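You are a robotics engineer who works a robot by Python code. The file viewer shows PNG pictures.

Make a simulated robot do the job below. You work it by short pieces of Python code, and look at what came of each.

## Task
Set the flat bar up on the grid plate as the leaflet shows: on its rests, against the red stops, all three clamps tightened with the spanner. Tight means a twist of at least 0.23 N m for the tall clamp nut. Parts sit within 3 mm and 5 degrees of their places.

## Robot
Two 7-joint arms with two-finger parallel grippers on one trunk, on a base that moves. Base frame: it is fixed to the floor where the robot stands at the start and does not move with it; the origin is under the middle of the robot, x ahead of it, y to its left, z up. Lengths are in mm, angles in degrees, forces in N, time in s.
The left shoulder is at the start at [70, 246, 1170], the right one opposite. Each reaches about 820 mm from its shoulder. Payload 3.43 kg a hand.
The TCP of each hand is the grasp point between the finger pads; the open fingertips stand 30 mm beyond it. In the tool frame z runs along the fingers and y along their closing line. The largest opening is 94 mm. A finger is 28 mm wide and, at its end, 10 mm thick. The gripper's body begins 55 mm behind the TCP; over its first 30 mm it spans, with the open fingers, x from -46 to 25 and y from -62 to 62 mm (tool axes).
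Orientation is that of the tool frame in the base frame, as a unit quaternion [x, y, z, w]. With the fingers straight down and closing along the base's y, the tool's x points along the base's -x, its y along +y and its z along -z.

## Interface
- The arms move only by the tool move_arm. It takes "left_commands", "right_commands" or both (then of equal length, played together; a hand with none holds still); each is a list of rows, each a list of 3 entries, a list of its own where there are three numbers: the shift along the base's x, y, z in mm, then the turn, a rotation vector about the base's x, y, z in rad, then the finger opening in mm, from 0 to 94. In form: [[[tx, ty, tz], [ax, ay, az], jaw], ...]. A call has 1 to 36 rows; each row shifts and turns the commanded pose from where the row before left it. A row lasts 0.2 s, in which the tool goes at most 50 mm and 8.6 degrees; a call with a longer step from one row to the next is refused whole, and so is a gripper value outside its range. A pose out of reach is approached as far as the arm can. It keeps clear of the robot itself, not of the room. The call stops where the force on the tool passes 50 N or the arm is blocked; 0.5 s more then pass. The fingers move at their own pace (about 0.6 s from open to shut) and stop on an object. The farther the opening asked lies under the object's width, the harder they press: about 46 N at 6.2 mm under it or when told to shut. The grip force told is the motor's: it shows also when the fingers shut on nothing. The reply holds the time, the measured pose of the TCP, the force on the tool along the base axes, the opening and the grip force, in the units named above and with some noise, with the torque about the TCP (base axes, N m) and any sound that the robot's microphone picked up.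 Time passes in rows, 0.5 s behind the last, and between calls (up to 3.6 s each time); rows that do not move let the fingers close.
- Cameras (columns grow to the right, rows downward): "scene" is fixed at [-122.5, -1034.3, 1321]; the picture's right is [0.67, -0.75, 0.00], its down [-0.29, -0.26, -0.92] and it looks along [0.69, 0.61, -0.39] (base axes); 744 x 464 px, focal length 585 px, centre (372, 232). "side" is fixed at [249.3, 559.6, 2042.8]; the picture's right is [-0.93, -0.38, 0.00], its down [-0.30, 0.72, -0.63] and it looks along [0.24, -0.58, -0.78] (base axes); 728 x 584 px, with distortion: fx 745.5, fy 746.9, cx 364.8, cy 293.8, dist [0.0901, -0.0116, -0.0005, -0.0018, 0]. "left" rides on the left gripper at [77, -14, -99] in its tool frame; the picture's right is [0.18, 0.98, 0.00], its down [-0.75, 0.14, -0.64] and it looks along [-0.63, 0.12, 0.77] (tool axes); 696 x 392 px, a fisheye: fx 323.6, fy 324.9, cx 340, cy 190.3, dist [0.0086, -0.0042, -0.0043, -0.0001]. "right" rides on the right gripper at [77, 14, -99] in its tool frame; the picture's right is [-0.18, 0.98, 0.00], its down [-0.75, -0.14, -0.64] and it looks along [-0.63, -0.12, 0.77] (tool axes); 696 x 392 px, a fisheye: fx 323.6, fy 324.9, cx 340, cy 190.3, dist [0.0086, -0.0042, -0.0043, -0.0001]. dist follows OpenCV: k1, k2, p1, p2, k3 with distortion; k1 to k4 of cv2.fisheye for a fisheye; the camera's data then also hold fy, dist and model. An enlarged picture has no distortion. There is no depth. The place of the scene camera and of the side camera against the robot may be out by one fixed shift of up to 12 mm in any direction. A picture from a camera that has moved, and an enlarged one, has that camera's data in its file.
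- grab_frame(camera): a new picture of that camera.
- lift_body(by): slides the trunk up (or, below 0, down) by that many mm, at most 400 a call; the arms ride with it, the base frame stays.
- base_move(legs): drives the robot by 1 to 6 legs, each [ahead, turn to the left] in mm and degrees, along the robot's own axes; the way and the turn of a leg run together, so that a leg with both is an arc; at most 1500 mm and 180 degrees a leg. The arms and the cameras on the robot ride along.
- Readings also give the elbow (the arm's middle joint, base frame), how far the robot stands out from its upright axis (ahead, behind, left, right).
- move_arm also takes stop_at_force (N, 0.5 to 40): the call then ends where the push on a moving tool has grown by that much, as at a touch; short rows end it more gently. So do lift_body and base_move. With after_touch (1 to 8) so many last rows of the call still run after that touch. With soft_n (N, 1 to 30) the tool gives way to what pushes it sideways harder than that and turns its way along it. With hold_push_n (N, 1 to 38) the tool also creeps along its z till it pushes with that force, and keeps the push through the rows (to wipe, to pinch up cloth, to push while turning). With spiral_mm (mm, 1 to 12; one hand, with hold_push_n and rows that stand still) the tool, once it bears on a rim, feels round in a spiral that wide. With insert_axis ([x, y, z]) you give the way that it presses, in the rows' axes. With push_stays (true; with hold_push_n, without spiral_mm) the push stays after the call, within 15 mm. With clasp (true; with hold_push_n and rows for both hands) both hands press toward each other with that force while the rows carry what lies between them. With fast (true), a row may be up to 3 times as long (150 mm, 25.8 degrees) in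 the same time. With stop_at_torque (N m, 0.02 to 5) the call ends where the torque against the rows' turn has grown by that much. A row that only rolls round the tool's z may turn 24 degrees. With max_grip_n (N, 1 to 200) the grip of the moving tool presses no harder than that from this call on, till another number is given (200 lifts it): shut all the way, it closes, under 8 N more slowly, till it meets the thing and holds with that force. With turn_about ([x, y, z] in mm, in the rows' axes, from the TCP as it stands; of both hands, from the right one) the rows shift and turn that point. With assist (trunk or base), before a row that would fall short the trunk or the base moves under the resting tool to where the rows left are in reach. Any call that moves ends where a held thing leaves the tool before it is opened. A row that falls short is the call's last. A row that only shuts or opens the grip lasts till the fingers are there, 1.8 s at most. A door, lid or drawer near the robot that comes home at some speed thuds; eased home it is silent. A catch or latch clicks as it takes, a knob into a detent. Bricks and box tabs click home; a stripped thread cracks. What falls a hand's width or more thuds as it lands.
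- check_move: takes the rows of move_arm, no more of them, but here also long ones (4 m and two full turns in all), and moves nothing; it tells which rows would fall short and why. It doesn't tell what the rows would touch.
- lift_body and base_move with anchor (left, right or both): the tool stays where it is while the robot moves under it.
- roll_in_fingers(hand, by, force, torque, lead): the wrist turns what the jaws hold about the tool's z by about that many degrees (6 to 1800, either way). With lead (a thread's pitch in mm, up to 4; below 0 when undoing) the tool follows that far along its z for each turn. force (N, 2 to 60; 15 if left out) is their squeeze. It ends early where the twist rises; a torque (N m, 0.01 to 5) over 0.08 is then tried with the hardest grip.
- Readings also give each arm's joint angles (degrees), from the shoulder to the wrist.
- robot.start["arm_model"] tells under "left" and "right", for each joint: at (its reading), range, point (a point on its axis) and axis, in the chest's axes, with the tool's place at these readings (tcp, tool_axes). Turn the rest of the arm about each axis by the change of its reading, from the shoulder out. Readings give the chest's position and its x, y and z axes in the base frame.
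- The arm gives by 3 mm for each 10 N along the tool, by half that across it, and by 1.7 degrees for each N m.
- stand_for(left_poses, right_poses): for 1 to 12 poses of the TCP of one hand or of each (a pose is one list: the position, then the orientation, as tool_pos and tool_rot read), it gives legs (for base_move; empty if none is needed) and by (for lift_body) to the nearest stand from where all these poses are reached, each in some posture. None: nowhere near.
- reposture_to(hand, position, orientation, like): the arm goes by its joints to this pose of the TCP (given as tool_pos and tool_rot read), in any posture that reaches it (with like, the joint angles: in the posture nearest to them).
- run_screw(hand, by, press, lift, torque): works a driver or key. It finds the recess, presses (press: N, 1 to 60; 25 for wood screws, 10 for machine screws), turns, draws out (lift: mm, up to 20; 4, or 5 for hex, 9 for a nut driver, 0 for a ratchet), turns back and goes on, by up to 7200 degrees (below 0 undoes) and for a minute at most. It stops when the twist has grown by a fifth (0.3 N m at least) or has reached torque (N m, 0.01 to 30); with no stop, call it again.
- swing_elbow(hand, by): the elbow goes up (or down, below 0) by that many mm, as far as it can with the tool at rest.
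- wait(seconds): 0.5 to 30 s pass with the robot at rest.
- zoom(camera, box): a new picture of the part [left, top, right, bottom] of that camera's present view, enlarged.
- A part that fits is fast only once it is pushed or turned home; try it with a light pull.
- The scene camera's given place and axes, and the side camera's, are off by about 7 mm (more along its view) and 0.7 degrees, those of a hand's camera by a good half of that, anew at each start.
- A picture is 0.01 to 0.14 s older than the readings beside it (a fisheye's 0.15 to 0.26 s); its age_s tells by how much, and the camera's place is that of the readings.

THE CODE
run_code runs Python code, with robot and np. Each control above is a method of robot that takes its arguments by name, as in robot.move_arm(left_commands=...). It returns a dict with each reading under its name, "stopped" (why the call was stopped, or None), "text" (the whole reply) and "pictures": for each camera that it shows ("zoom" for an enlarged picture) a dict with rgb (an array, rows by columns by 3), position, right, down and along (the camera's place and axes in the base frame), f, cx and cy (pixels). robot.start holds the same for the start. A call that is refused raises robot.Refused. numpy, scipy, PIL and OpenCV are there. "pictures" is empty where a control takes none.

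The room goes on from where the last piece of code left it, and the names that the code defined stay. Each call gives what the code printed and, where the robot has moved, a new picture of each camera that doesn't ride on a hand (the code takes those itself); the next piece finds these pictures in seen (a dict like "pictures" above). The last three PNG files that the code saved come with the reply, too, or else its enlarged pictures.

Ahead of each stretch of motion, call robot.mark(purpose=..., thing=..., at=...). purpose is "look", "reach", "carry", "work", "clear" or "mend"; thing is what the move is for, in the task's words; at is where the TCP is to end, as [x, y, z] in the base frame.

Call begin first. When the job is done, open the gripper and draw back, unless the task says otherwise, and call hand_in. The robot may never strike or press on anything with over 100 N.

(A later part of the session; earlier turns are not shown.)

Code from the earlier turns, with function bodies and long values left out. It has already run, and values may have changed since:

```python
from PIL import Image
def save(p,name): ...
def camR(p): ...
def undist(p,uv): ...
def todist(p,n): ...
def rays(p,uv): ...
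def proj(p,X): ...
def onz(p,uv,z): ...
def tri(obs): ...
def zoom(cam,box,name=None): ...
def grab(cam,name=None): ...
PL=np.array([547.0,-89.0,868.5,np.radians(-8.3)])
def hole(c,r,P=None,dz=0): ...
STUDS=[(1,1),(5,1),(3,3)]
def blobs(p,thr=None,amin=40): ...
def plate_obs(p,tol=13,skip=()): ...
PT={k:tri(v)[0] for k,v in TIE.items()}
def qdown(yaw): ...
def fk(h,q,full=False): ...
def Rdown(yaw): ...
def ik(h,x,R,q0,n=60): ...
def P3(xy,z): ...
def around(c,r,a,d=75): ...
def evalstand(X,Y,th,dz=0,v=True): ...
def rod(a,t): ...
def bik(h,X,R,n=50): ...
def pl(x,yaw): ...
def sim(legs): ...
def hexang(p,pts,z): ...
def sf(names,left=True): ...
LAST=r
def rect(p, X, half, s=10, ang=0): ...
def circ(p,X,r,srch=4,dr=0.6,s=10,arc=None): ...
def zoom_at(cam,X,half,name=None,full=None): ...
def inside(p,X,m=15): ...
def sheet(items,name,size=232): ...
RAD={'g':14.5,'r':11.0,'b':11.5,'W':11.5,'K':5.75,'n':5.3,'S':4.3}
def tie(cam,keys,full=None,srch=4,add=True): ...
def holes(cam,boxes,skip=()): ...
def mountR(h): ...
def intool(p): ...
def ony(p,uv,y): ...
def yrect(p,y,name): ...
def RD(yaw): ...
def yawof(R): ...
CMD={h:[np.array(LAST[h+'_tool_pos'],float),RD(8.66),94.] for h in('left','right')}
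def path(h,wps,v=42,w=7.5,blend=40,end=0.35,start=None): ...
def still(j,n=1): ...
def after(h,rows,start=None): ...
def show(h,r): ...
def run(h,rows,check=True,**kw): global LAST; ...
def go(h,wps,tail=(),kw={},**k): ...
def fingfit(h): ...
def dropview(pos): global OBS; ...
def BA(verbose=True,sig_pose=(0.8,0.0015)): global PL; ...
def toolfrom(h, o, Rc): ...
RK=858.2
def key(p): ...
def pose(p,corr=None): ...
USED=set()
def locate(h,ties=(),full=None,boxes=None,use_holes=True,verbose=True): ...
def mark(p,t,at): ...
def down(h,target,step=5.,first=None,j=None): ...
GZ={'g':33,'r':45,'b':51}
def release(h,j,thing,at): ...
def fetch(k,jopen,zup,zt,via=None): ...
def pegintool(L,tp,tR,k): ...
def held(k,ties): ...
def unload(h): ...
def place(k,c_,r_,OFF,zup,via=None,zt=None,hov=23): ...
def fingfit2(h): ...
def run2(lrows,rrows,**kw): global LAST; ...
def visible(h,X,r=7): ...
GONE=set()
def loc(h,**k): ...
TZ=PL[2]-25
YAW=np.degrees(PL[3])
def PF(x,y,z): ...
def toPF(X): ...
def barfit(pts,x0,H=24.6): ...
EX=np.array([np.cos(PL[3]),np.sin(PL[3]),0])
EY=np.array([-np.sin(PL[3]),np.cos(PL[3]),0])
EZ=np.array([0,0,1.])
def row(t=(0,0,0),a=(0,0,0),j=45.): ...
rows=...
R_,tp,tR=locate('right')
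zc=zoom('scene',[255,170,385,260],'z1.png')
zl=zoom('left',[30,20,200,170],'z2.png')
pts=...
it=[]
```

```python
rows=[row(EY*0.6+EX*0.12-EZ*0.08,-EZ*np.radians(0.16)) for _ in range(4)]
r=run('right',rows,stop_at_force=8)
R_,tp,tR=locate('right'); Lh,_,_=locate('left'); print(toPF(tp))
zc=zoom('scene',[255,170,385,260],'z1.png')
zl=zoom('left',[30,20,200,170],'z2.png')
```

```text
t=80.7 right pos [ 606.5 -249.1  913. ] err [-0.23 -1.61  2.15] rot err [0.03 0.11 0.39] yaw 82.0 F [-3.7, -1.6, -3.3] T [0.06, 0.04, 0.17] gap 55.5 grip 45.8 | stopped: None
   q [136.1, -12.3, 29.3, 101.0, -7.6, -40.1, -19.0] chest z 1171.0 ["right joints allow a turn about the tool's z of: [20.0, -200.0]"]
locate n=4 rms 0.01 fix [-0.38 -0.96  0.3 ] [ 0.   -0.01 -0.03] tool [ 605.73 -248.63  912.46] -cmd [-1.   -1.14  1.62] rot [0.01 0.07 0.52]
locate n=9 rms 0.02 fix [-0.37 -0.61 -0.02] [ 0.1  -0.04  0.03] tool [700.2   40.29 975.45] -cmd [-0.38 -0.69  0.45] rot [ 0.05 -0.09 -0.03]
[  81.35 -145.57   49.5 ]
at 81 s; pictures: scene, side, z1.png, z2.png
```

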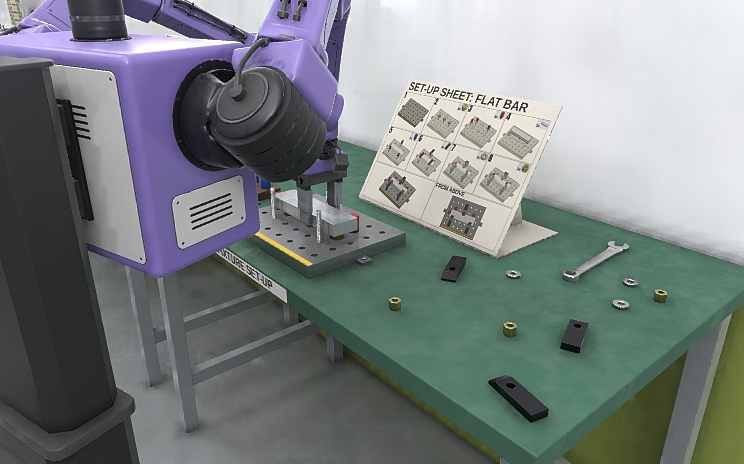

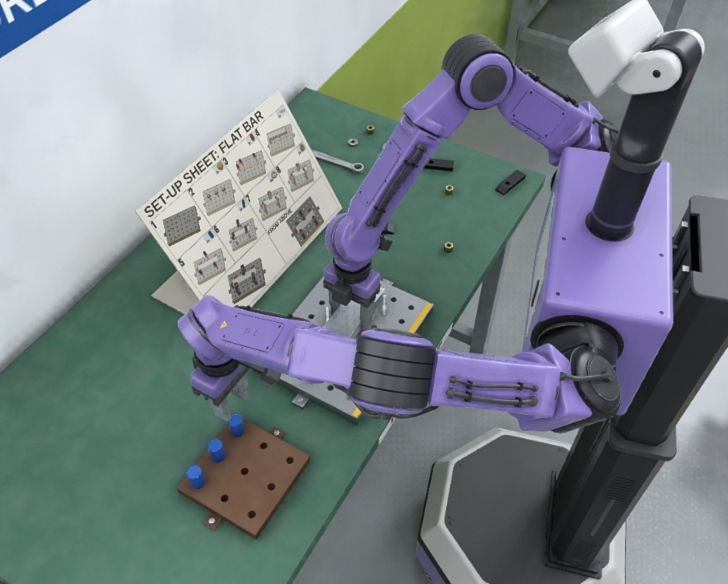

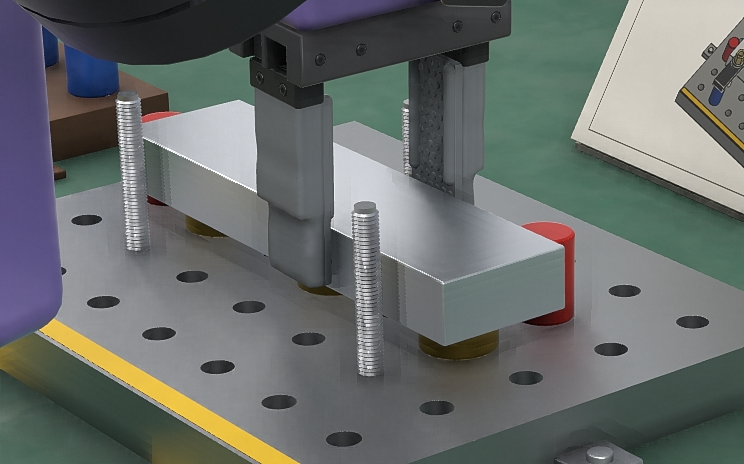

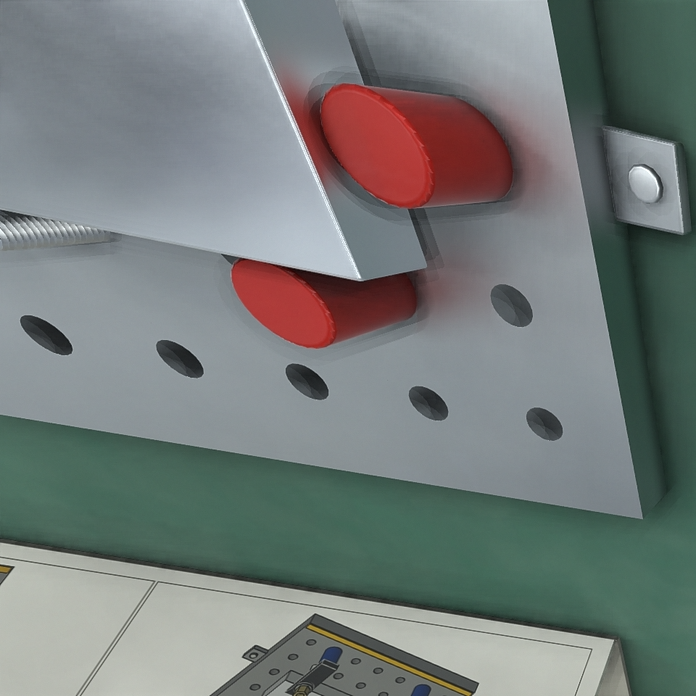

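```python
pts=[(zl,(427,267),(1,1,-1)),(zl,(361,279),(1,1,1)),(zc,(443,283),(-1,-1,1)),(zc,(564,245),(1,-1,1)),(zc,(444,346),(-1,-1,-1)),(zc,(564,307),(1,-1,-1)),(zc,(241,100),(1,1,1))]
xb=barfit(pts,[77,-122,28,0,0,0])
for c_,r_,p in((0,2,zl),(1,3,zl),(5,3,zc)):
    W,rr,s=circ(p,hole(c_,r_,dz=33.1),11.4,2,dr=0.2); print((c_,r_),toPF(W),rr)
```

```text
centre [  81.58 -119.18   27.21] rot [-0.22 -0.07 -0.02] res [ 0.7 -0.5 -0.8  1.  -1.1 -0.4  0.3  0.  -0.1  0.3  1.2  0.1 -1.   0.5]
(0, 2) [80.2   0.38 33.1 ] 11.3
(1, 3) [121.77 -40.76  33.1 ] 11.3
(5, 3) [ 121.98 -198.26   33.1 ] 11.25
at 81 s; pictures: none, as the robot has not moved
```

```python
KY={'K1':20.0,'K2':14.3,'K3':67.8}; KS={'K1':1,'K2':-1,'K3':-1}   # heel lies at KS * (yaw direction)
def dirv(a): return np.array([np.cos(np.radians(a)),np.sin(np.radians(a)),0.])
def kgrip(k): return P3(PT[k]+KS[k]*7*dirv(KY[k]),TZ+32.5)
CMD['right'][0]=PF(82,-144.8,48.2); c=CMD['right'][0]
rr=still(64,3); rr+=path('right',[(P3(c,985),RD(YAW+88),64),(P3(kgrip('K1'),985),KY['K1']+5,44),(P3(kgrip('K1'),925),KY['K1'],40)],start=after('right',rr),blend=[30,45],end=0.2)
CMD['left'][0]=np.array([700.5,40.5,975.2]); G=P3(PT['b2'],RK+GZ['b'])
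lr=still(36,max(0,len(rr)-9)); lr+=path('left',[(G,YAW,36)],v=25,end=0.25); lr+=still(17,4)
mark('clear','flat bar',P3(kgrip('K1'),925))
r=run2(lr,rr)
OFF=held('b2',['b0','b1'])
zc=zoom('scene',[255,170,385,260],'z1.png')
```

```text
t=86.1 left pos [701.5  41.6 915.3] err [ 0.97 -0.11  3.1 ] rot err [ 0.11 -0.12 -0.  ] yaw -8.0 F [0.0, 1.5, 8.7] T [-0.04, 0.11, -0.03] gap 22.9 grip 45.0 | stopped: None
   q [119.6, 25.3, 27.5, 79.0, -28.7, -64.2, 24.5] chest z 1171.5 ["left joints allow a turn about the tool's z of: [220.0, -190.0]", "right joints allow a turn about the tool's z of: [140.0, -230.0]"]
t=86.1 right pos [ 661.2 -525.6  925.2] err [0.73 1.96 0.2 ] rot err [ 0.   -0.   -0.19] yaw 19.8 F [-0.2, -0.2, -0.2] T [0.01, -0.01, -0.01] gap 40.8 grip 0.1 | stopped: None
   q [144.1, 7.6, -3.6, 112.7, 1.5, -36.2, -2.6] chest z 1171.5 ["left joints allow a turn about the tool's z of: [220.0, -190.0]", "right joints allow a turn about the tool's z of: [140.0, -230.0]"]
locate n=8 rms 0.04 fix [ 0.77 -0.39  0.04] [ 0.05 -0.01 -0.13] tool [700.97  41.72 914.86] -cmd [0.45 0.01 2.66] rot [ 0.03 -0.1  -0.01]
b2 [ 1.05  0.45 -0.4 ] 11.65 in tool [-0.5   0.51 17.85]
at 86 s; pictures: scene, side, s.png, z1.png
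```

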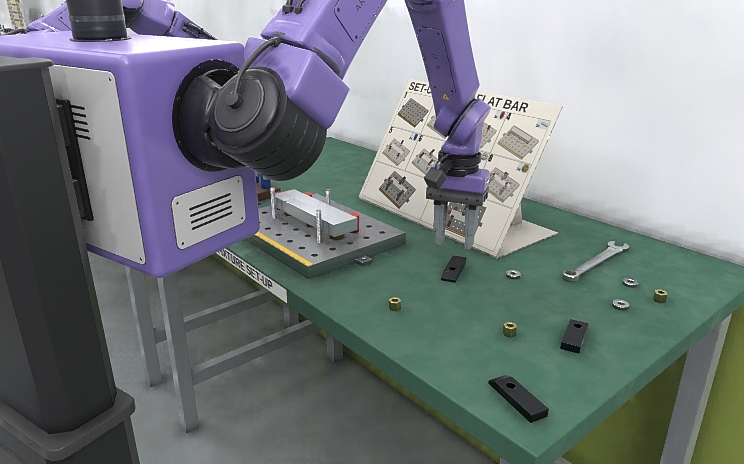

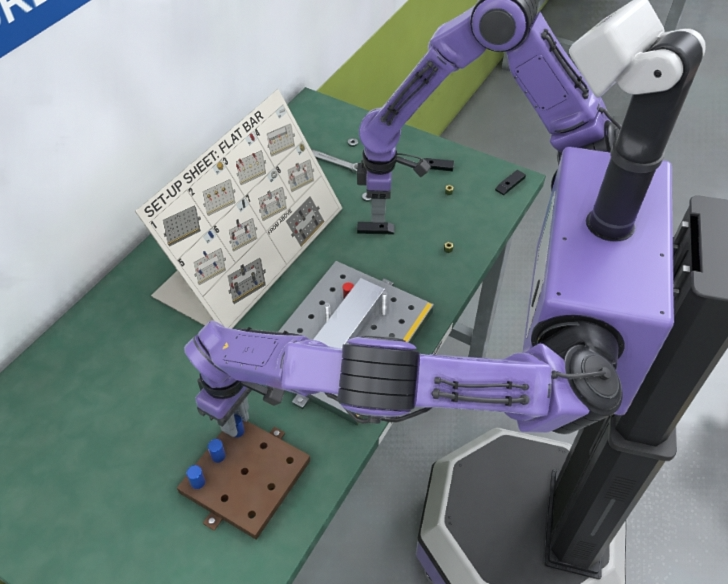

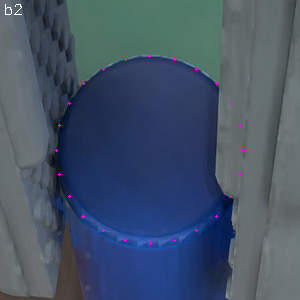

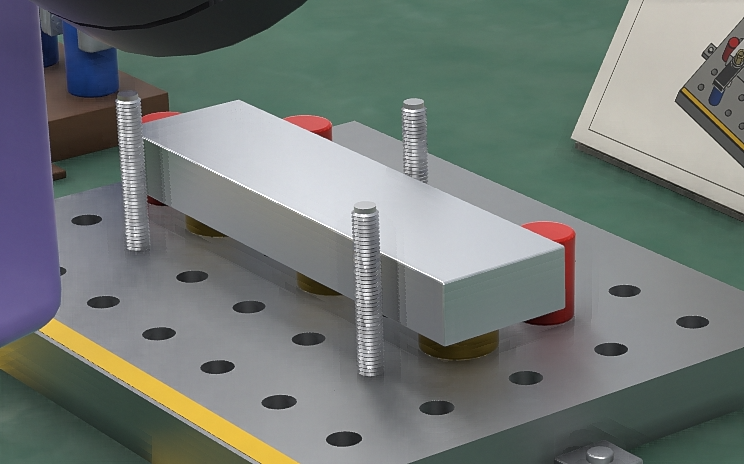

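```python
unload('left'); GONE.add('b2')
USED|={(c,2) for c in range(6)}
e=place('b2',5,0,[OFF[0],0.1,OFF[2]],1014,zt=1014)
zc=zoom('scene',[255,170,385,260],'z1.png')
```

```text
t=90.2 left pos [ 518.  -291.3  944. ] err [ 0.93 -0.09  1.08] rot err [ 0.  0. -0.] yaw -8.0 F [0.5, 0.0, -1.3] T [-0.01, -0.01, -0.01] gap 22.9 grip 45.1 | stopped: None
   q [141.4, -10.3, 46.2, 111.4, -22.4, -45.5, 66.3] chest z 1171.9 ["left joints allow a turn about the tool's z of: [290.0, -20.0]"]
locate n=5 rms 0.02 fix [-0.64 -0.04 -0.36] [ 0.02 -0.02 -0.  ] tool [ 515.44 -291.37  944.21] -cmd [-1.62 -0.17  1.29] rot [-0.04 -0.04 -0.05]
t=92.2 left pos [ 519.  -291.3  919.6] err [ 1.98 -0.13  2.68] rot err [ 0.  0. -0.] yaw -8.0 F [1.4, -0.7, -1.5] T [-0.05, 0.02, 0.0] gap 22.9 grip 45.2 | stopped: stopped in row 6 (left hand): the force on the tool changed by as much as was asked; the commanded pose now lies on the row's line, as far along as the tool got
   q [138.8, -13.0, 44.2, 110.2, -23.9, -42.1, 65.6] chest z 1171.8 ["left joints allow a turn about the tool's z of: [280.0, -10.0]", "stopped in row 6 (left hand): the force on the tool changed by as much as was asked; the commanded pose now lies on the row's line, as far along as the tool got"]
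locate n=4 rms 0.02 fix [ 0.24 -1.24  0.53] [ 0.09 -0.13  0.03] tool [ 518.12 -291.27  920.02] -cmd [-0.88  0.03  0.42] rot [-0.03 -0.02 -0.04]
seat error z 0.1 xy [ 1.11 -0.1 ]
at 92 s; pictures: scene, side, z1.png
```

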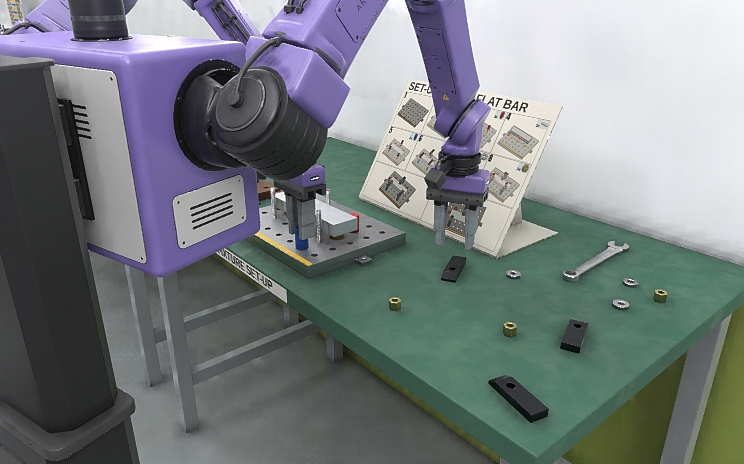

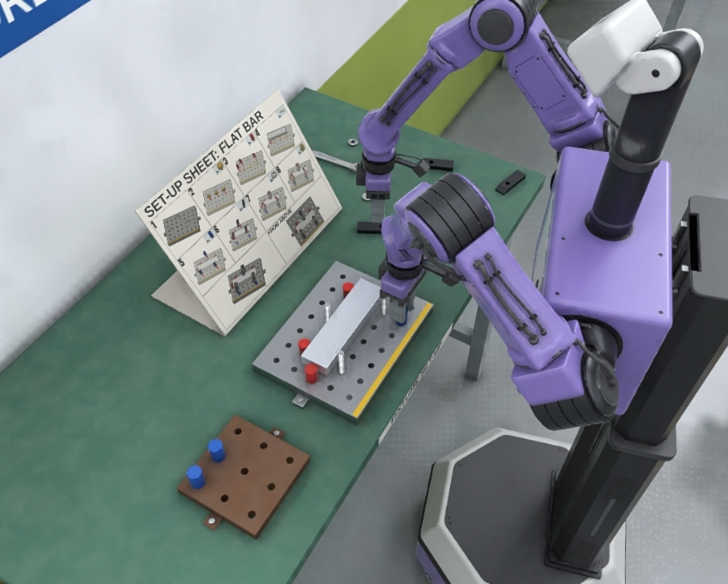

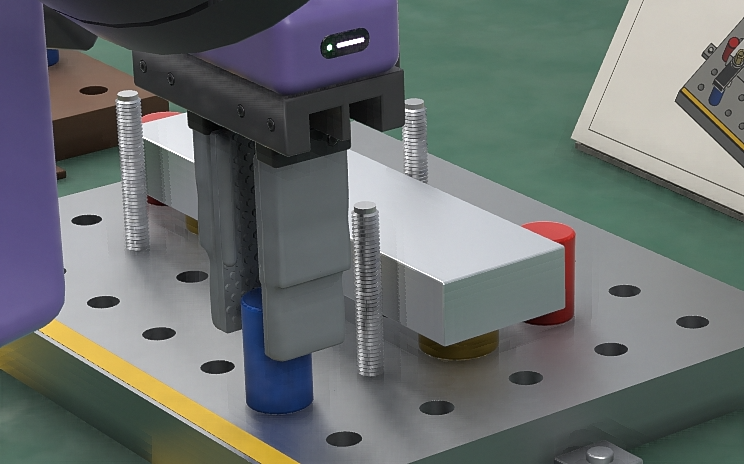

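```python
USED.add((5,0))
r=fetch('b1',36,985,978)
OFF=held('b1',['b0']); GONE.add('b1')
assert abs(OFF[0])<3 and abs(OFF[1])<1.3 and 21<r['left_finger_gap']<26
unload('left')
e=place('b1',3,4,[OFF[0],0.1,OFF[2]],990,via=P3(hole(0,4),992),zt=985)
zc=zoom('scene',[255,170,385,260],'z1.png')
```

```text
t=96.5 left pos [709.1  96.8 912.7] err [0.92 0.71 0.5 ] rot err [ 0.  0. -0.] yaw -8.0 F [1.0, 0.3, 1.2] T [0.05, -0.03, 0.02] gap 22.9 grip 29.0 | stopped: None
   q [117.5, 28.3, 25.7, 72.3, -25.9, -66.7, 16.9] chest z 1171.6 ["left joints allow a turn about the tool's z of: [210.0, -190.0]"]
locate n=4 rms 0.02 fix [-0.57 -0.38  0.74] [ 0.   -0.01  0.02] tool [708.63  96.81 912.11] -cmd [ 0.45  0.73 -0.09] rot [-0.01 -0.01 -0.02]
b1 [ 0.7   1.25 -0.4 ] 11.75 in tool [-0.17  0.55 14.89]
t=100.1 left pos [ 686.7 -233.6  938.8] err [-0.3   0.77 -1.16] rot err [ 0.01  0.11 -0.  ] yaw -8.0 F [0.6, 0.3, -2.2] T [0.0, -0.02, 0.01] gap 22.8 grip 45.5 | stopped: None
   q [122.2, -6.5, 37.1, 77.1, -16.9, -64.3, 49.0] chest z 1169.9 ["left joints allow a turn about the tool's z of: [250.0, -80.0]"]
locate n=6 rms 0.01 fix [ 0.05 -0.25  0.35] [ 0.01  0.02 -0.05] tool [ 685.37 -233.84  939.25] -cmd [-1.63  0.52 -0.71] rot [ 0.    0.09 -0.01]
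t=101.7 left pos [ 689.4 -234.1  918.5] err [2.3  0.27 4.54] rot err [ 0.11 -0.01 -0.  ] yaw -8.0 F [0.3, 0.3, 3.8] T [0.1, 0.04, -0.01] gap 22.8 grip 45.2 | stopped: None
   q [119.3, -7.9, 35.7, 75.4, -18.0, -62.2, 48.3] chest z 1169.5 ["left joints allow a turn about the tool's z of: [250.0, -80.0]"]
locate n=6 rms 0.01 fix [ 0.12 -0.49 -0.67] [ 0.04 -0.07 -0.11] tool [ 687.82 -234.64  917.  ] -cmd [ 0.72 -0.27  3.04] rot [ 0.02 -0.07 -0.06]
seat error z 0.04 xy [ 0.72 -0.27]
at 102 s; pictures: scene, side, s.png, z1.png
```

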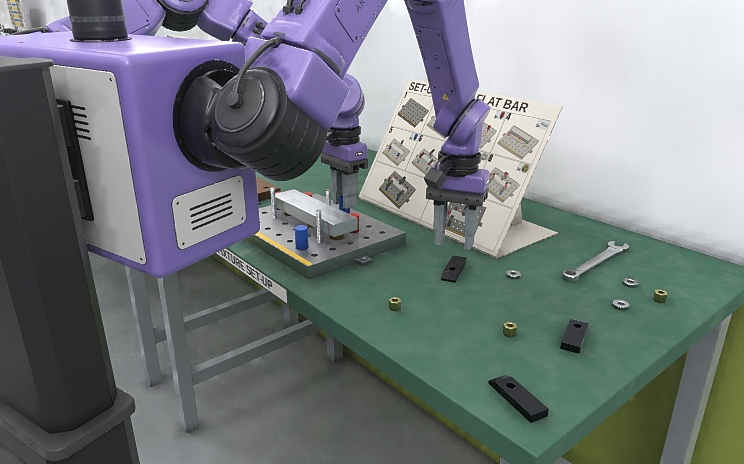

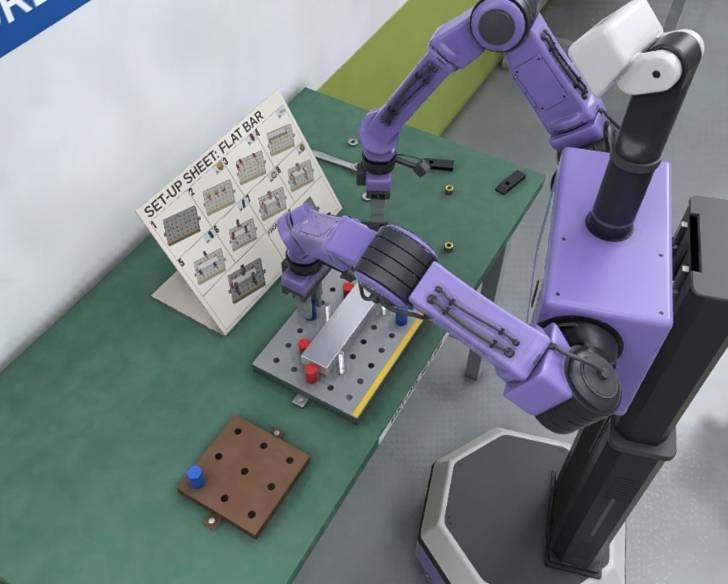

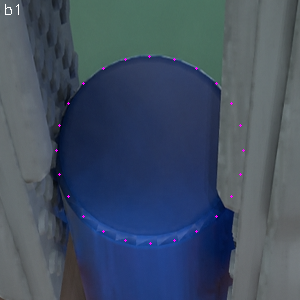

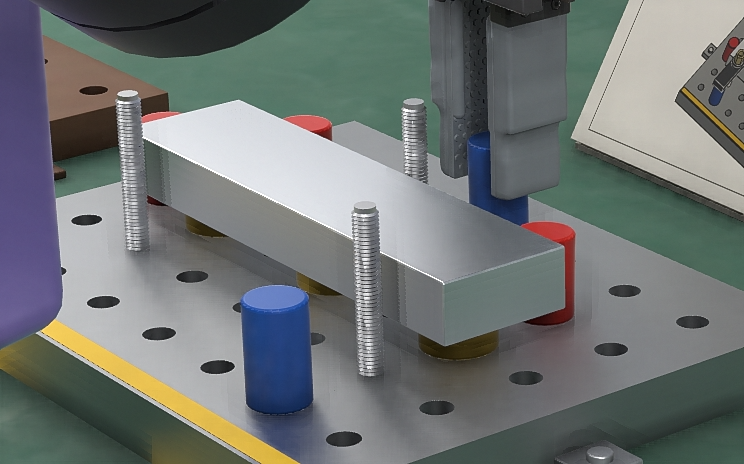

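```python
USED.add((3,4))
r=fetch('b0',36,975,972)
OFF=held('b0',[]); GONE.add('b0')
assert abs(OFF[0])<3 and abs(OFF[1])<1.5 and 21<r['left_finger_gap']<26
unload('left')
e=place('b0',1,0,[OFF[0],0.1,OFF[2]],985,via=PF(10,60,125),zt=985)
zc=zoom('side',[280,290,410,410],'z1.png')
```

```text
t=106.9 left pos [718.2 152.2 910.1] err [ 2.43  1.74 -2.1 ] rot err [-0.09  0.35  0.11] yaw -7.9 F [0.1, -0.3, -0.7] T [-0.04, 0.03, 0.01] gap 23.2 grip 28.6 | stopped: None
   q [113.1, 30.5, 25.9, 62.2, -22.3, -71.1, 9.4] chest z 1169.3 ["left joints allow a turn about the tool's z of: [200.0, -190.0]"]
nothing seen
Traceback (most recent call last):
  File "code56", line 4, in <module>
    OFF=held('b0',[]); GONE.add('b0')
  File "code36", line 17, in held
    t=k[0]; L,tp,tR=locate('left',ties); CMD['left'][0]=tp.copy()
                                                        ^^^^^^^
AttributeError: 'NoneType' object has no attribute 'copy'
at 107 s; pictures: scene, side
```

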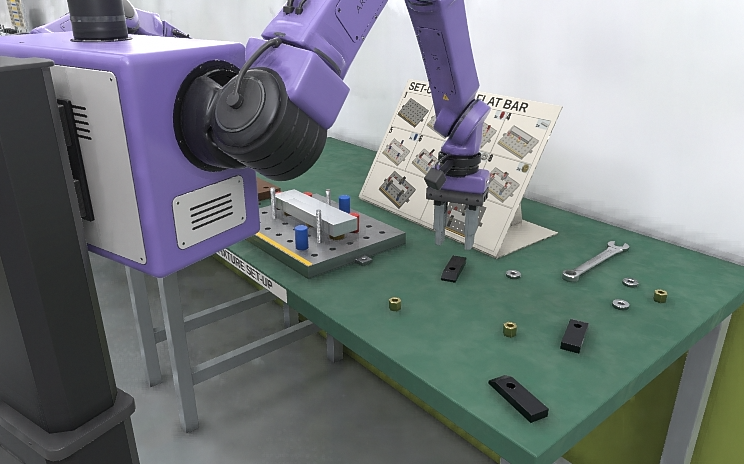

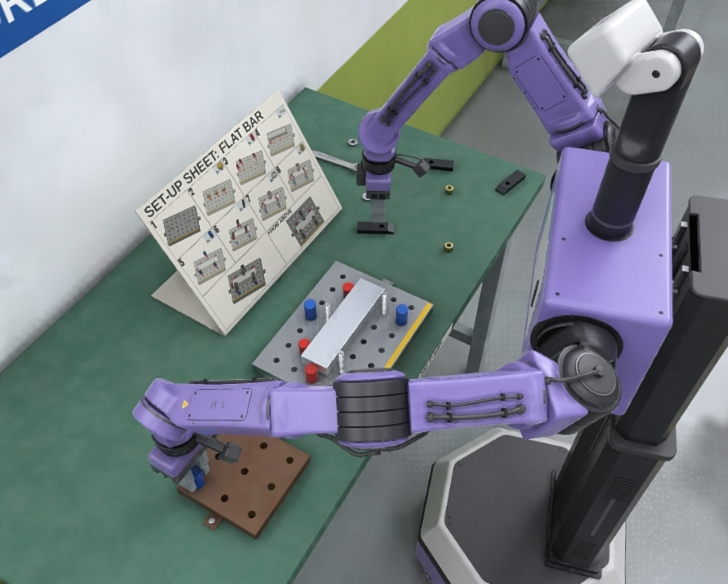

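```python
RAD['h']=6.2
for k in('r1','r2','b1','b2','r0'): PT['h'+k]=P3(PT[k],RK-0.2)
OFF=held('b0',[k for k in('hr1','hr2','hb1','hb2','hr0') if visible('left',PT[k],7)]); GONE.add('b0')
assert abs(OFF[0])<3.5 and abs(OFF[1])<1.5
e=place('b0',1,0,[OFF[0],0.1,OFF[2]],985,via=PF(10,60,125),zt=985)
zc=zoom('scene',[250,170,380,260],'z1.png')
```

```text
locate n=5 rms 0.02 fix [-0.18 -1.    0.53] [ 0.02  0.02 -0.03] tool [716.72 151.17 908.89] -cmd [ 0.95  0.72 -3.31] rot [-0.03  0.26  0.  ]
b0 [ 0.65  1.4  -0.4 ] 11.7 in tool [ 0.34  0.65 11.65]
t=110.3 left pos [ 539.7 -134.3  938.7] err [-0.53 -1.41  1.98] rot err [-0.09  0.35  0.23] yaw -7.8 F [1.0, -0.2, -1.4] T [-0.02, 0.02, 0.02] gap 23.0 grip 44.1 | stopped: None
   q [142.6, 11.1, 29.8, 121.6, -34.0, -43.7, 52.5] chest z 1169.1 ["left joints allow a turn about the tool's z of: [260.0, -140.0]"]
locate n=4 rms 0.02 fix [ 0.41 -0.4  -0.51] [ 0.03  0.04 -0.1 ] tool [ 540.23 -134.13  939.89] -cmd [ 0.01 -1.24  3.17] rot [-0.09  0.18  0.09]
t=112.3 left pos [ 541.3 -131.4  914.5] err [0.88 1.39 3.78] rot err [-0.11  0.01 -0.  ] yaw -8.0 F [0.4, -0.7, -1.1] T [-0.02, -0.06, 0.0] gap 23.1 grip 44.5 | stopped: stopped in row 6 (left hand): the force on the tool changed by as much as was asked; the commanded pose now lies on the row's line, as far along as the tool got
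   q [139.5, 8.7, 27.8, 121.0, -37.0, -38.8, 52.2] chest z 1169.0 ["left joints allow a turn about the tool's z of: [260.0, -130.0]", "stopped in row 6 (left hand): the force on the tool changed by as much as was asked; the commanded pose now lies on the row's line, as far along as the tool got"]
locate n=4 rms 0.02 fix [-1.16 -1.31  0.27] [ 0.03  0.04 -0.08] tool [ 540.08 -132.26  913.8 ] -cmd [-1.22 -0.86 -0.7 ] rot [-0.13 -0.04  0.03]
seat error z 0.08 xy [-0.33  0.53]
at 112 s; pictures: scene, side, s.png, z1.png
```

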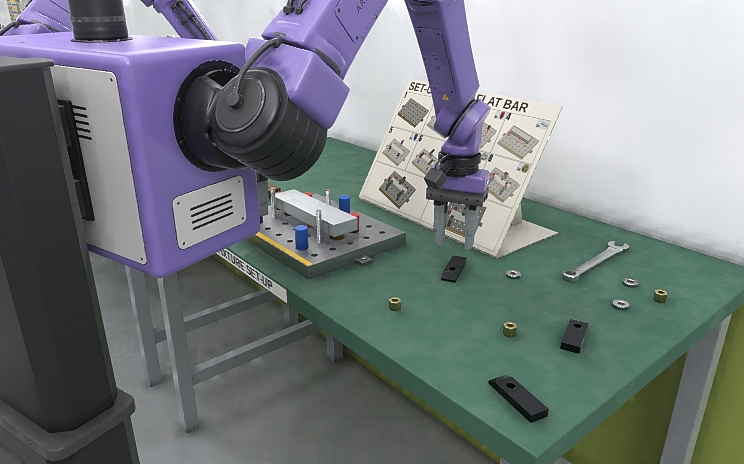

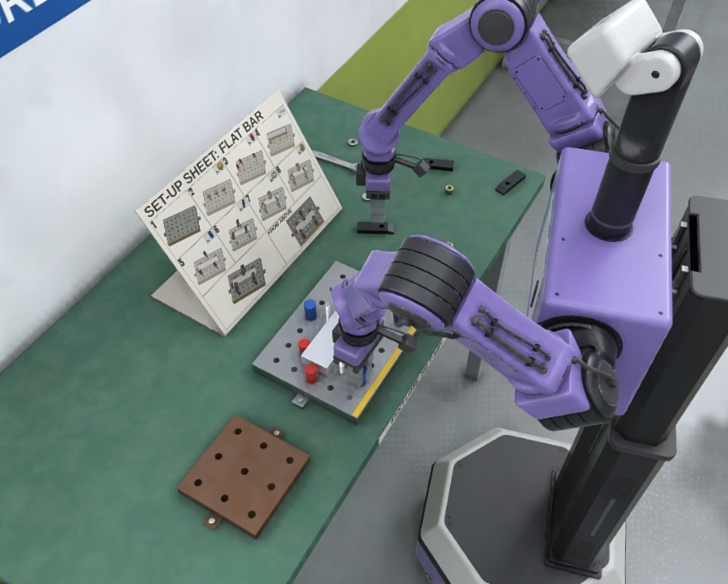

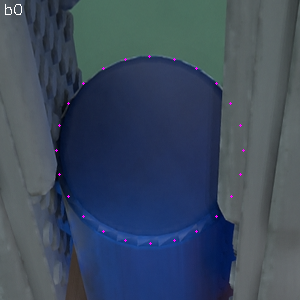

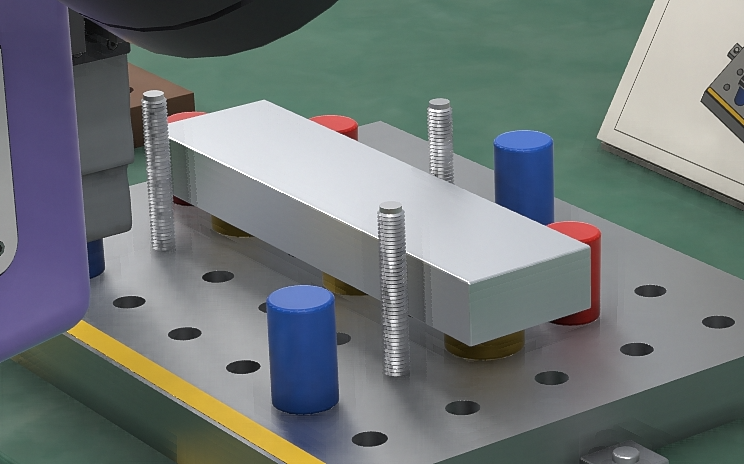

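```python
USED.add((1,0))
for k in('hr1','hr2','hb1','hb2','hr0'): PT.pop(k)
R_,tp,tR=loc('right'); save(R_,'r.png')
z=zoom_at('right',PT['K1']+15*dirv(20),55,full=R_)
im=rect(z,PT['K1']+12*dirv(20),50,7,ang=20).copy(); im=np.clip(im.astype(float)*1.8,0,255).astype(np.uint8); im[::5,350]=[255,0,0]; im[350+84,::5]=[255,0,0]; Image.fromarray(im).save('s.png')
```

```text
ties ['nutC', 'W1', 'W2', 'W3', 'K1', 'K2']
locate n=13 rms 0.06 fix [-0.56  0.36  0.94] [ 0.05 -0.01  0.07] tool [ 661.63 -525.95  922.92] -cmd [ 1.17  1.62 -2.08] rot [ 0.   -0.01 -0.09]
at 112 s; pictures: r.png, s.png
```

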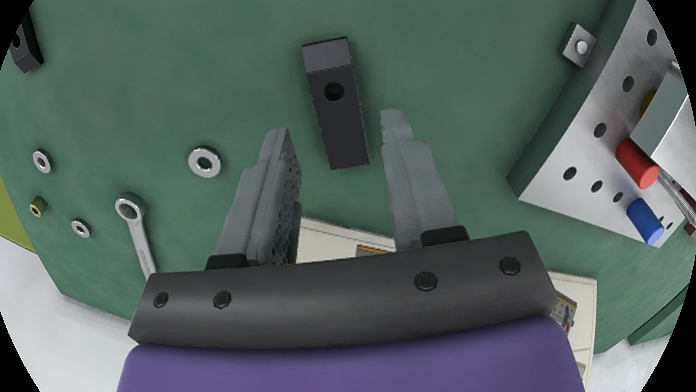

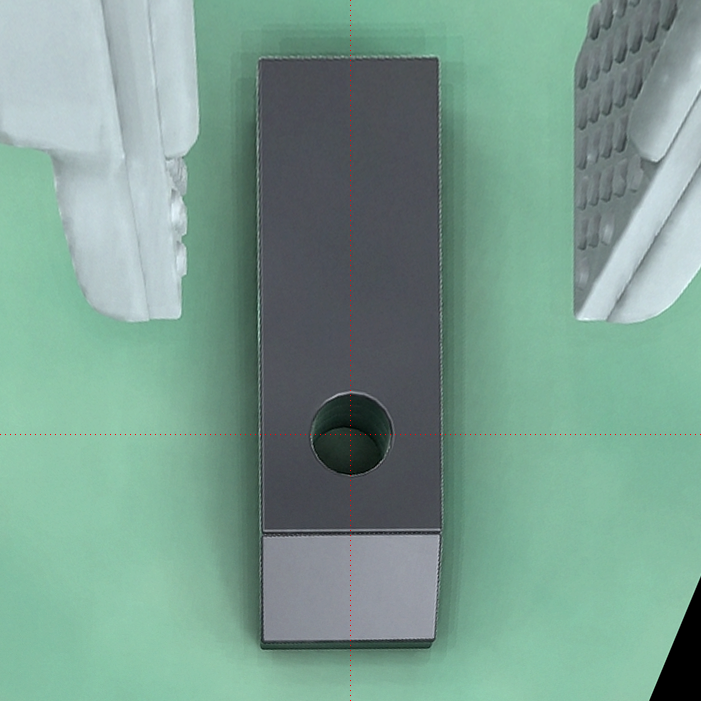

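```python
CMD['right'][0]=tp.copy(); KY['K1']=20.3
def kgrip(k): return P3(PT[k]+KS[k]*10*dirv(KY[k]),TZ+33)
c=CMD['left'][0]; lr=still(36,2); lr+=path('left',[(P3(c,1000),None,36),([560,240,1050],-25,36)],start=after('left',lr),blend=45)
rr=still(40,max(0,len(lr)-11))+path('right',[(kgrip('K1'),KY['K1'],38)],v=22,end=0.2)+still(38,1)+still(18,3)
print(len(lr),len(rr)); mark('reach','clamps',kgrip('K1'))
r=run2(lr,rr)
def heldK(k):
    R_,tp,tR=locate('right',[n for n in('W1','W2','W3','nutA','nutB','K2','K3') if n not in GONE and n!=k and visible('right',PT[n],13) and np.linalg.norm(PT[n]-CMD['right'][0])<330]); 
    z=zoom_at('right',PT[k],30,full=R_); W,rr,s=circ(z,PT[k],5.9,3,dr=0.2); OFF=tR.inv().apply(W-tp); print(k,W-PT[k],round(rr,2),'in tool',OFF); sheet([(z,W,rr,k)],'s.png',300); save(R_,'r.png'); CMD['right'][0]=tp.copy(); unload('right'); return OFF
OFF=heldK('K1')
```

```text
15 13
t=116.1 left pos [ 560.8  241.2 1052. ] err [0.8 1.2 2. ] rot err [-0.36 -0.04  0.04] yaw -25.0 F [0.2, 0.0, -0.1] T [-0.03, 0.04, 0.03] gap 35.8 grip 0.1 | stopped: None
   q [162.3, 55.9, 4.0, 93.0, -31.1, -88.0, -2.9] chest z 1169.7 ["left joints allow a turn about the tool's z of: [190.0, -240.0]", "right joints allow a turn about the tool's z of: [170.0, -220.0]"]
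t=116.1 right pos [ 663.1 -526.7  872.8] err [-0.17 -0.21  1.83] rot err [0.09 0.13 0.09] yaw 20.4 F [-1.6, -0.6, 5.0] T [0.08, -0.18, 0.0] gap 25.3 grip 45.6 | stopped: None
   q [135.2, 8.0, -3.1, 109.9, -0.6, -29.2, -4.8] chest z 1169.7 ["left joints allow a turn about the tool's z of: [190.0, -240.0]", "right joints allow a turn about the tool's z of: [170.0, -220.0]"]
locate n=7 rms 0.09 fix [-0.37 -0.34 -0.42] [-0.03 -0.05  0.13] tool [ 661.96 -526.02  872.47] -cmd [-1.3   0.47  1.5 ] rot [ 0.07  0.04 -0.06]
K1 [-0.05  0.75  0.  ] 5.75 in tool [ 8.72 -0.21 22.82]
at 116 s; pictures: scene, side, s.png, r.png
```

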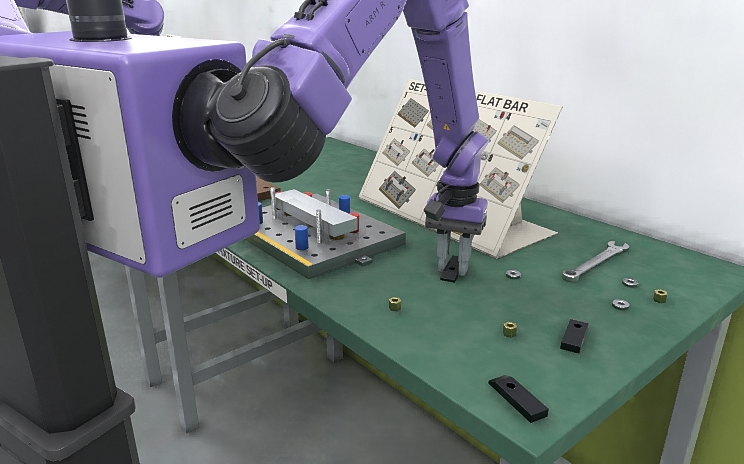

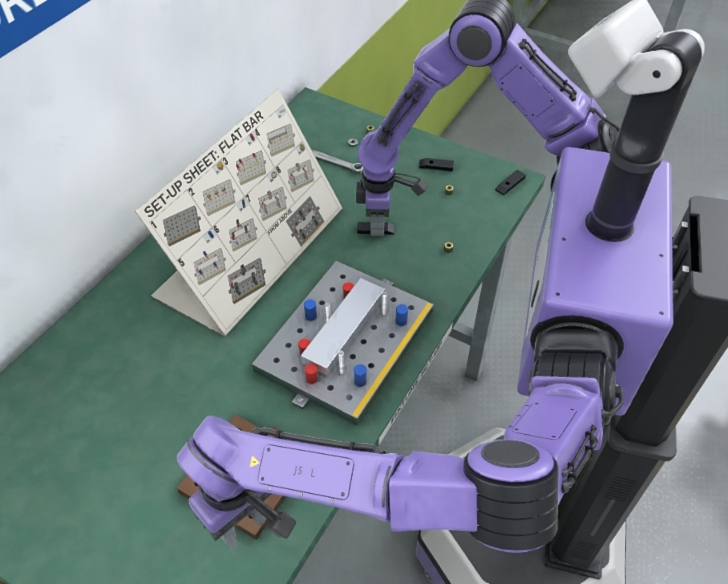

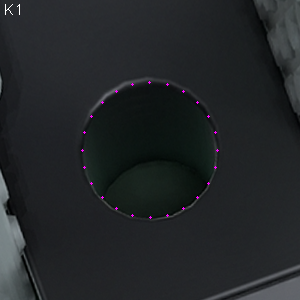

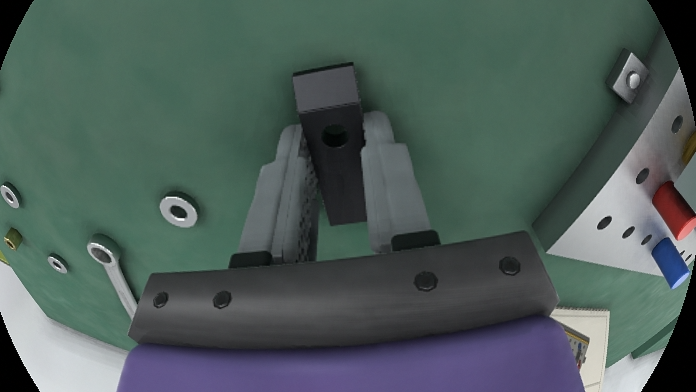

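```python
GONE.add('K1'); STZ=PL[2]+64.9; BT=PL[2]+39.3
def settle(h,t=0.5):
    global LAST
    LAST=robot.wait(seconds=t); show(h,LAST)
def carry(thing,stud,OFF,thick,yaw,zup=1000,gap=6,via=None,yaw_mid=None):
    h='right'; c=CMD[h][0]; j=CMD[h][2]; R=RD(yaw)
    T=P3(hole(*stud),STZ+gap)-R.apply([OFF[0],OFF[1],OFF[2]+thick]); mark('carry',thing,T)
    rows=[row((0,0,6),j=j)]
    y0=yawof(CMD[h][1])
    wps=[(P3(c,zup-25)+(P3(T,0)-P3(c,0))*0.06,y0+(yaw-y0)*0.08,None)]+([(via,yaw_mid if yaw_mid is not None else (y0+yaw)/2,None)] if via is not None else [])+[(P3(T,zup),yaw,None),(T,yaw,None)]
    rows+=path(h,wps,start=after(h,rows),blend=[55]+([60] if via is not None else [])+[30],end=0.2)+still(j,3)
    run(h,rows)
    R_,tp,tR=locate(h); CMD[h][0]=tp.copy()
    B=tp+tR.apply([OFF[0],OFF[1],OFF[2]+thick]); print('bottom of hole vs stud top',B-P3(hole(*stud),STZ)); return R_,tp,tR,B
R_,tp,tR,B=carry('clamps',(3,3),OFF,12,YAW); save(R_,'r.png')
zc=zoom_at('scene',P3(hole(3,3),STZ),45,'z1.png'); zs=zoom_at('side',P3(hole(3,3),STZ),60,'z2.png')
```

```text
t=119.2 right pos [ 657.  -231.1  971.3] err [ 0.76 -1.39  2.62] rot err [-0.12 -0.11 -0.24] yaw -8.3 F [-0.2, -0.3, -2.4] T [-0.01, 0.02, 0.0] gap 25.3 grip 45.8 | stopped: None
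   q [136.8, -13.4, 28.6, 86.9, 1.7, -58.4, 71.2] chest z 1170.2 ["right joints allow a turn about the tool's z of: [10.0, -320.0]"]
locate n=6 rms 0.01 fix [ 0.01 -0.43  1.05] [-0.   -0.07  0.  ] tool [ 656.97 -230.38  971.37] -cmd [ 0.73 -0.67  2.68] rot [-0.13 -0.23 -0.11]
bottom of hole vs stud top [ 0.87 -0.73  8.65]
at 119 s; pictures: scene, side, r.png, z1.png, z2.png
```

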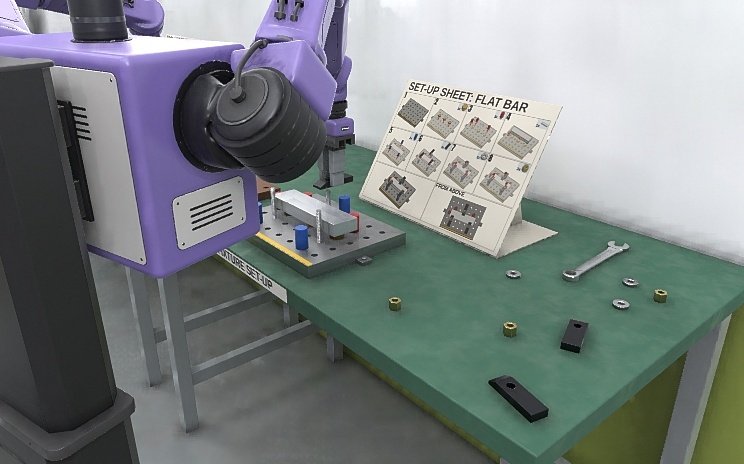

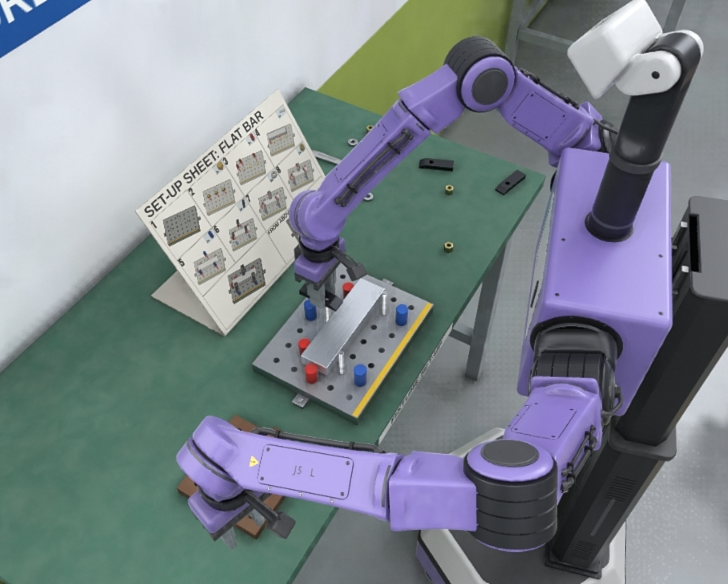

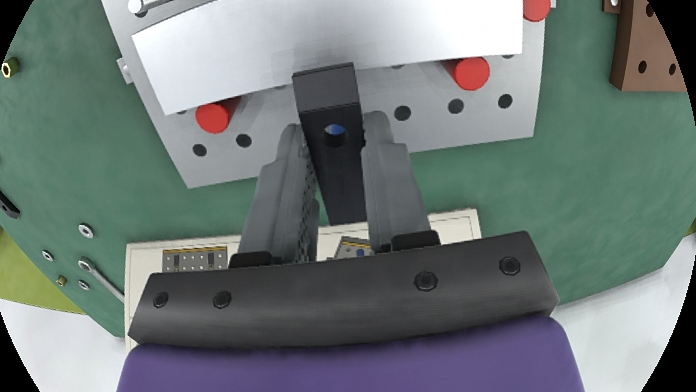

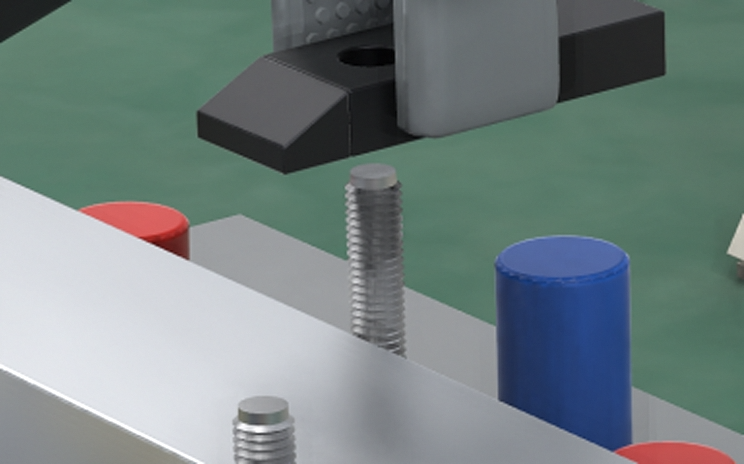

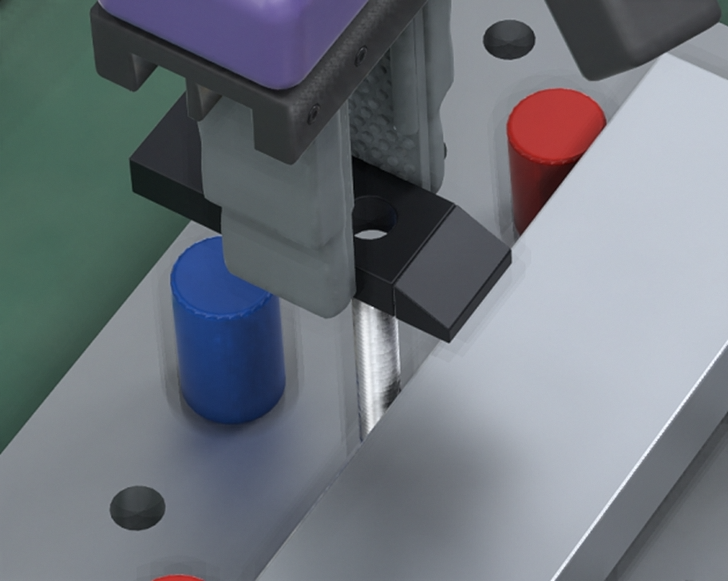

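```python
print('cross-check',tri([(zc,(369,56)),(zs,(375,216))]),tp+tR.apply(OFF))
def lower(stud,B,zseat,force=6,over=2.5,step=5):
    h='right'; d=P3(hole(*stud),zseat-over)-B
    r=run(h,down(h,CMD[h][0]+d,step),stop_at_force=force)
    R_,tp,tR=locate(h)
    if tp is not None: CMD[h][0]=tp.copy(); unload(h)
    return R_,tp,tR
R_,tp,tR=lower((3,3),B,BT); print('bottom vs seat',tp+tR.apply(OFF+[0,0,12])-P3(hole(3,3),BT))
zc=zoom_at('scene',P3(hole(3,3),BT),50,'z1.png'); zs=zoom_at('side',P3(hole(3,3),BT),60,'z2.png')
```

```text
cross-check (array([ 646.5 , -229.91,  948.96]), [0.1, 0.1]) [ 648.39 -229.41  948.51]
t=121.6 right pos [ 655.9 -228.8  938. ] err [-0.2   0.85  3.38] rot err [-0.12 -0.11 -0.24] yaw -8.3 F [-0.8, -0.9, -1.1] T [-0.01, 0.03, 0.03] gap 25.3 grip 45.5 | stopped: stopped in row 8 (right hand): the force on the tool changed by as much as was asked; the commanded pose now lies on the row's line, as far along as the tool got
   q [132.0, -13.7, 28.5, 86.2, -3.0, -54.7, 72.5] chest z 1170.7 ["right joints allow a turn about the tool's z of: [20.0, -290.0]", "stopped in row 8 (right hand): the force on the tool changed by as much as was asked; the commanded pose now lies on the row's line, as far along as the tool got"]
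locate n=6 rms 0.01 fix [0.06 1.53 0.75] [0.   0.04 0.01] tool [ 656.22 -228.9   937.25] -cmd [ 0.32 -0.1  -0.75] rot [-0.12 -0.21 -0.08]
bottom vs seat [0.11 0.75 0.13]
at 122 s; pictures: scene, side, z1.png, z2.png
```

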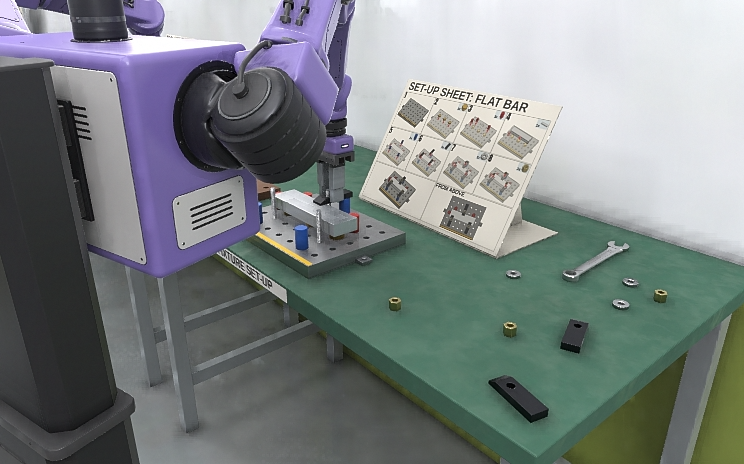

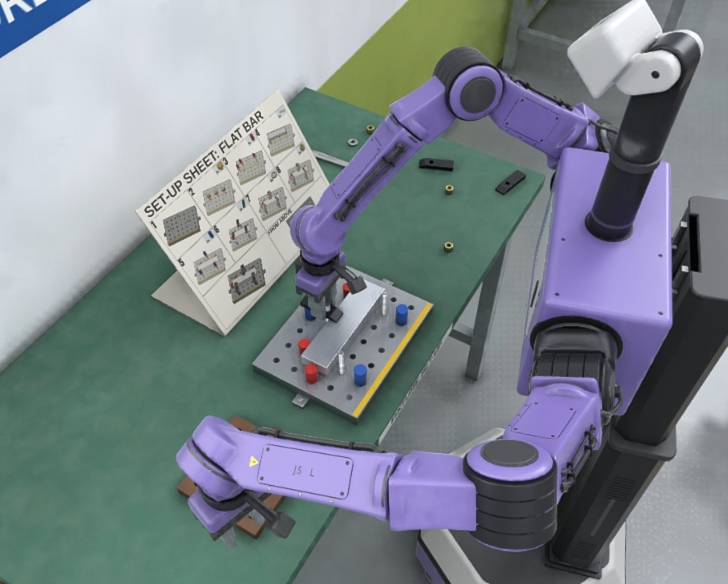

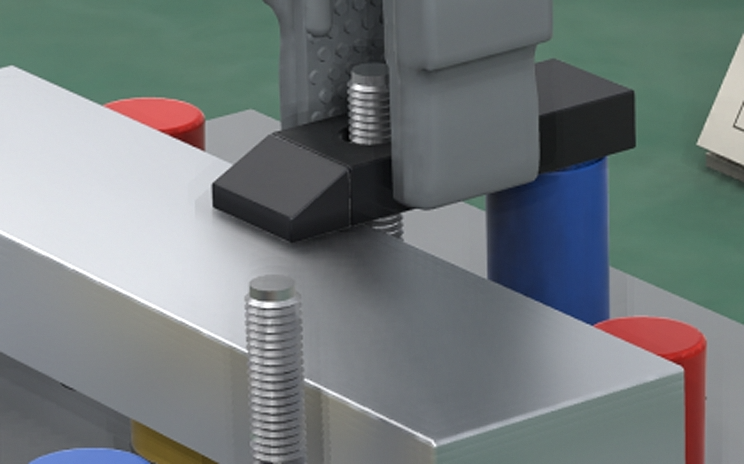

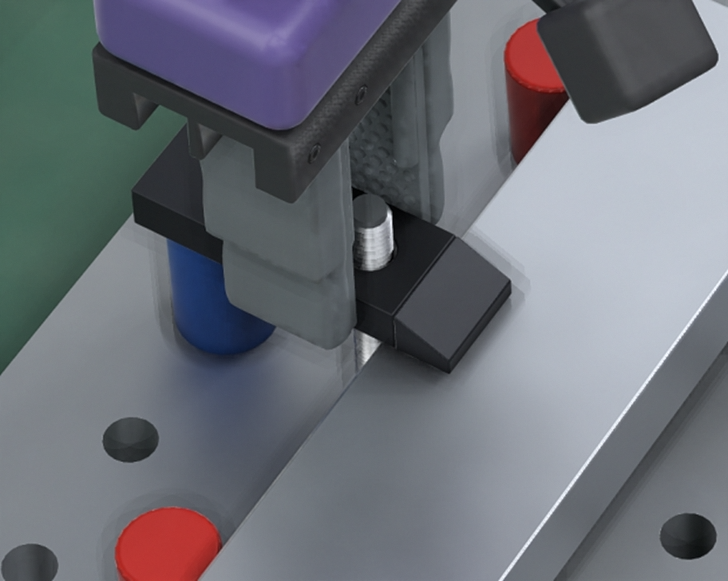

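```python
save(R_,'r.png')
it=[]
for k in('S33','S51','S11'):
    X=P3(hole(*STUDS[['S11','S51','S33'].index(k)]),STZ)
    if not inside(R_,X,5): print(k,'out'); continue
    z=zoom_at('right',X,22,full=R_,name='z1.png' if k=='S33' else None); W,rr,s=circ(z,X,4.0,2.5,dr=0.4); print(k,W-X,rr,s); it.append((z,W,rr,k))
sheet(it,'s.png',300)
```

```text
S33 [-0.45  0.25  0.  ] 4.5 13.591771006328901
S51 [ 0.15 -0.05  0.  ] 3.95 15.455134108202268
S11 out
at 122 s; pictures: r.png, z1.png, s.png
```

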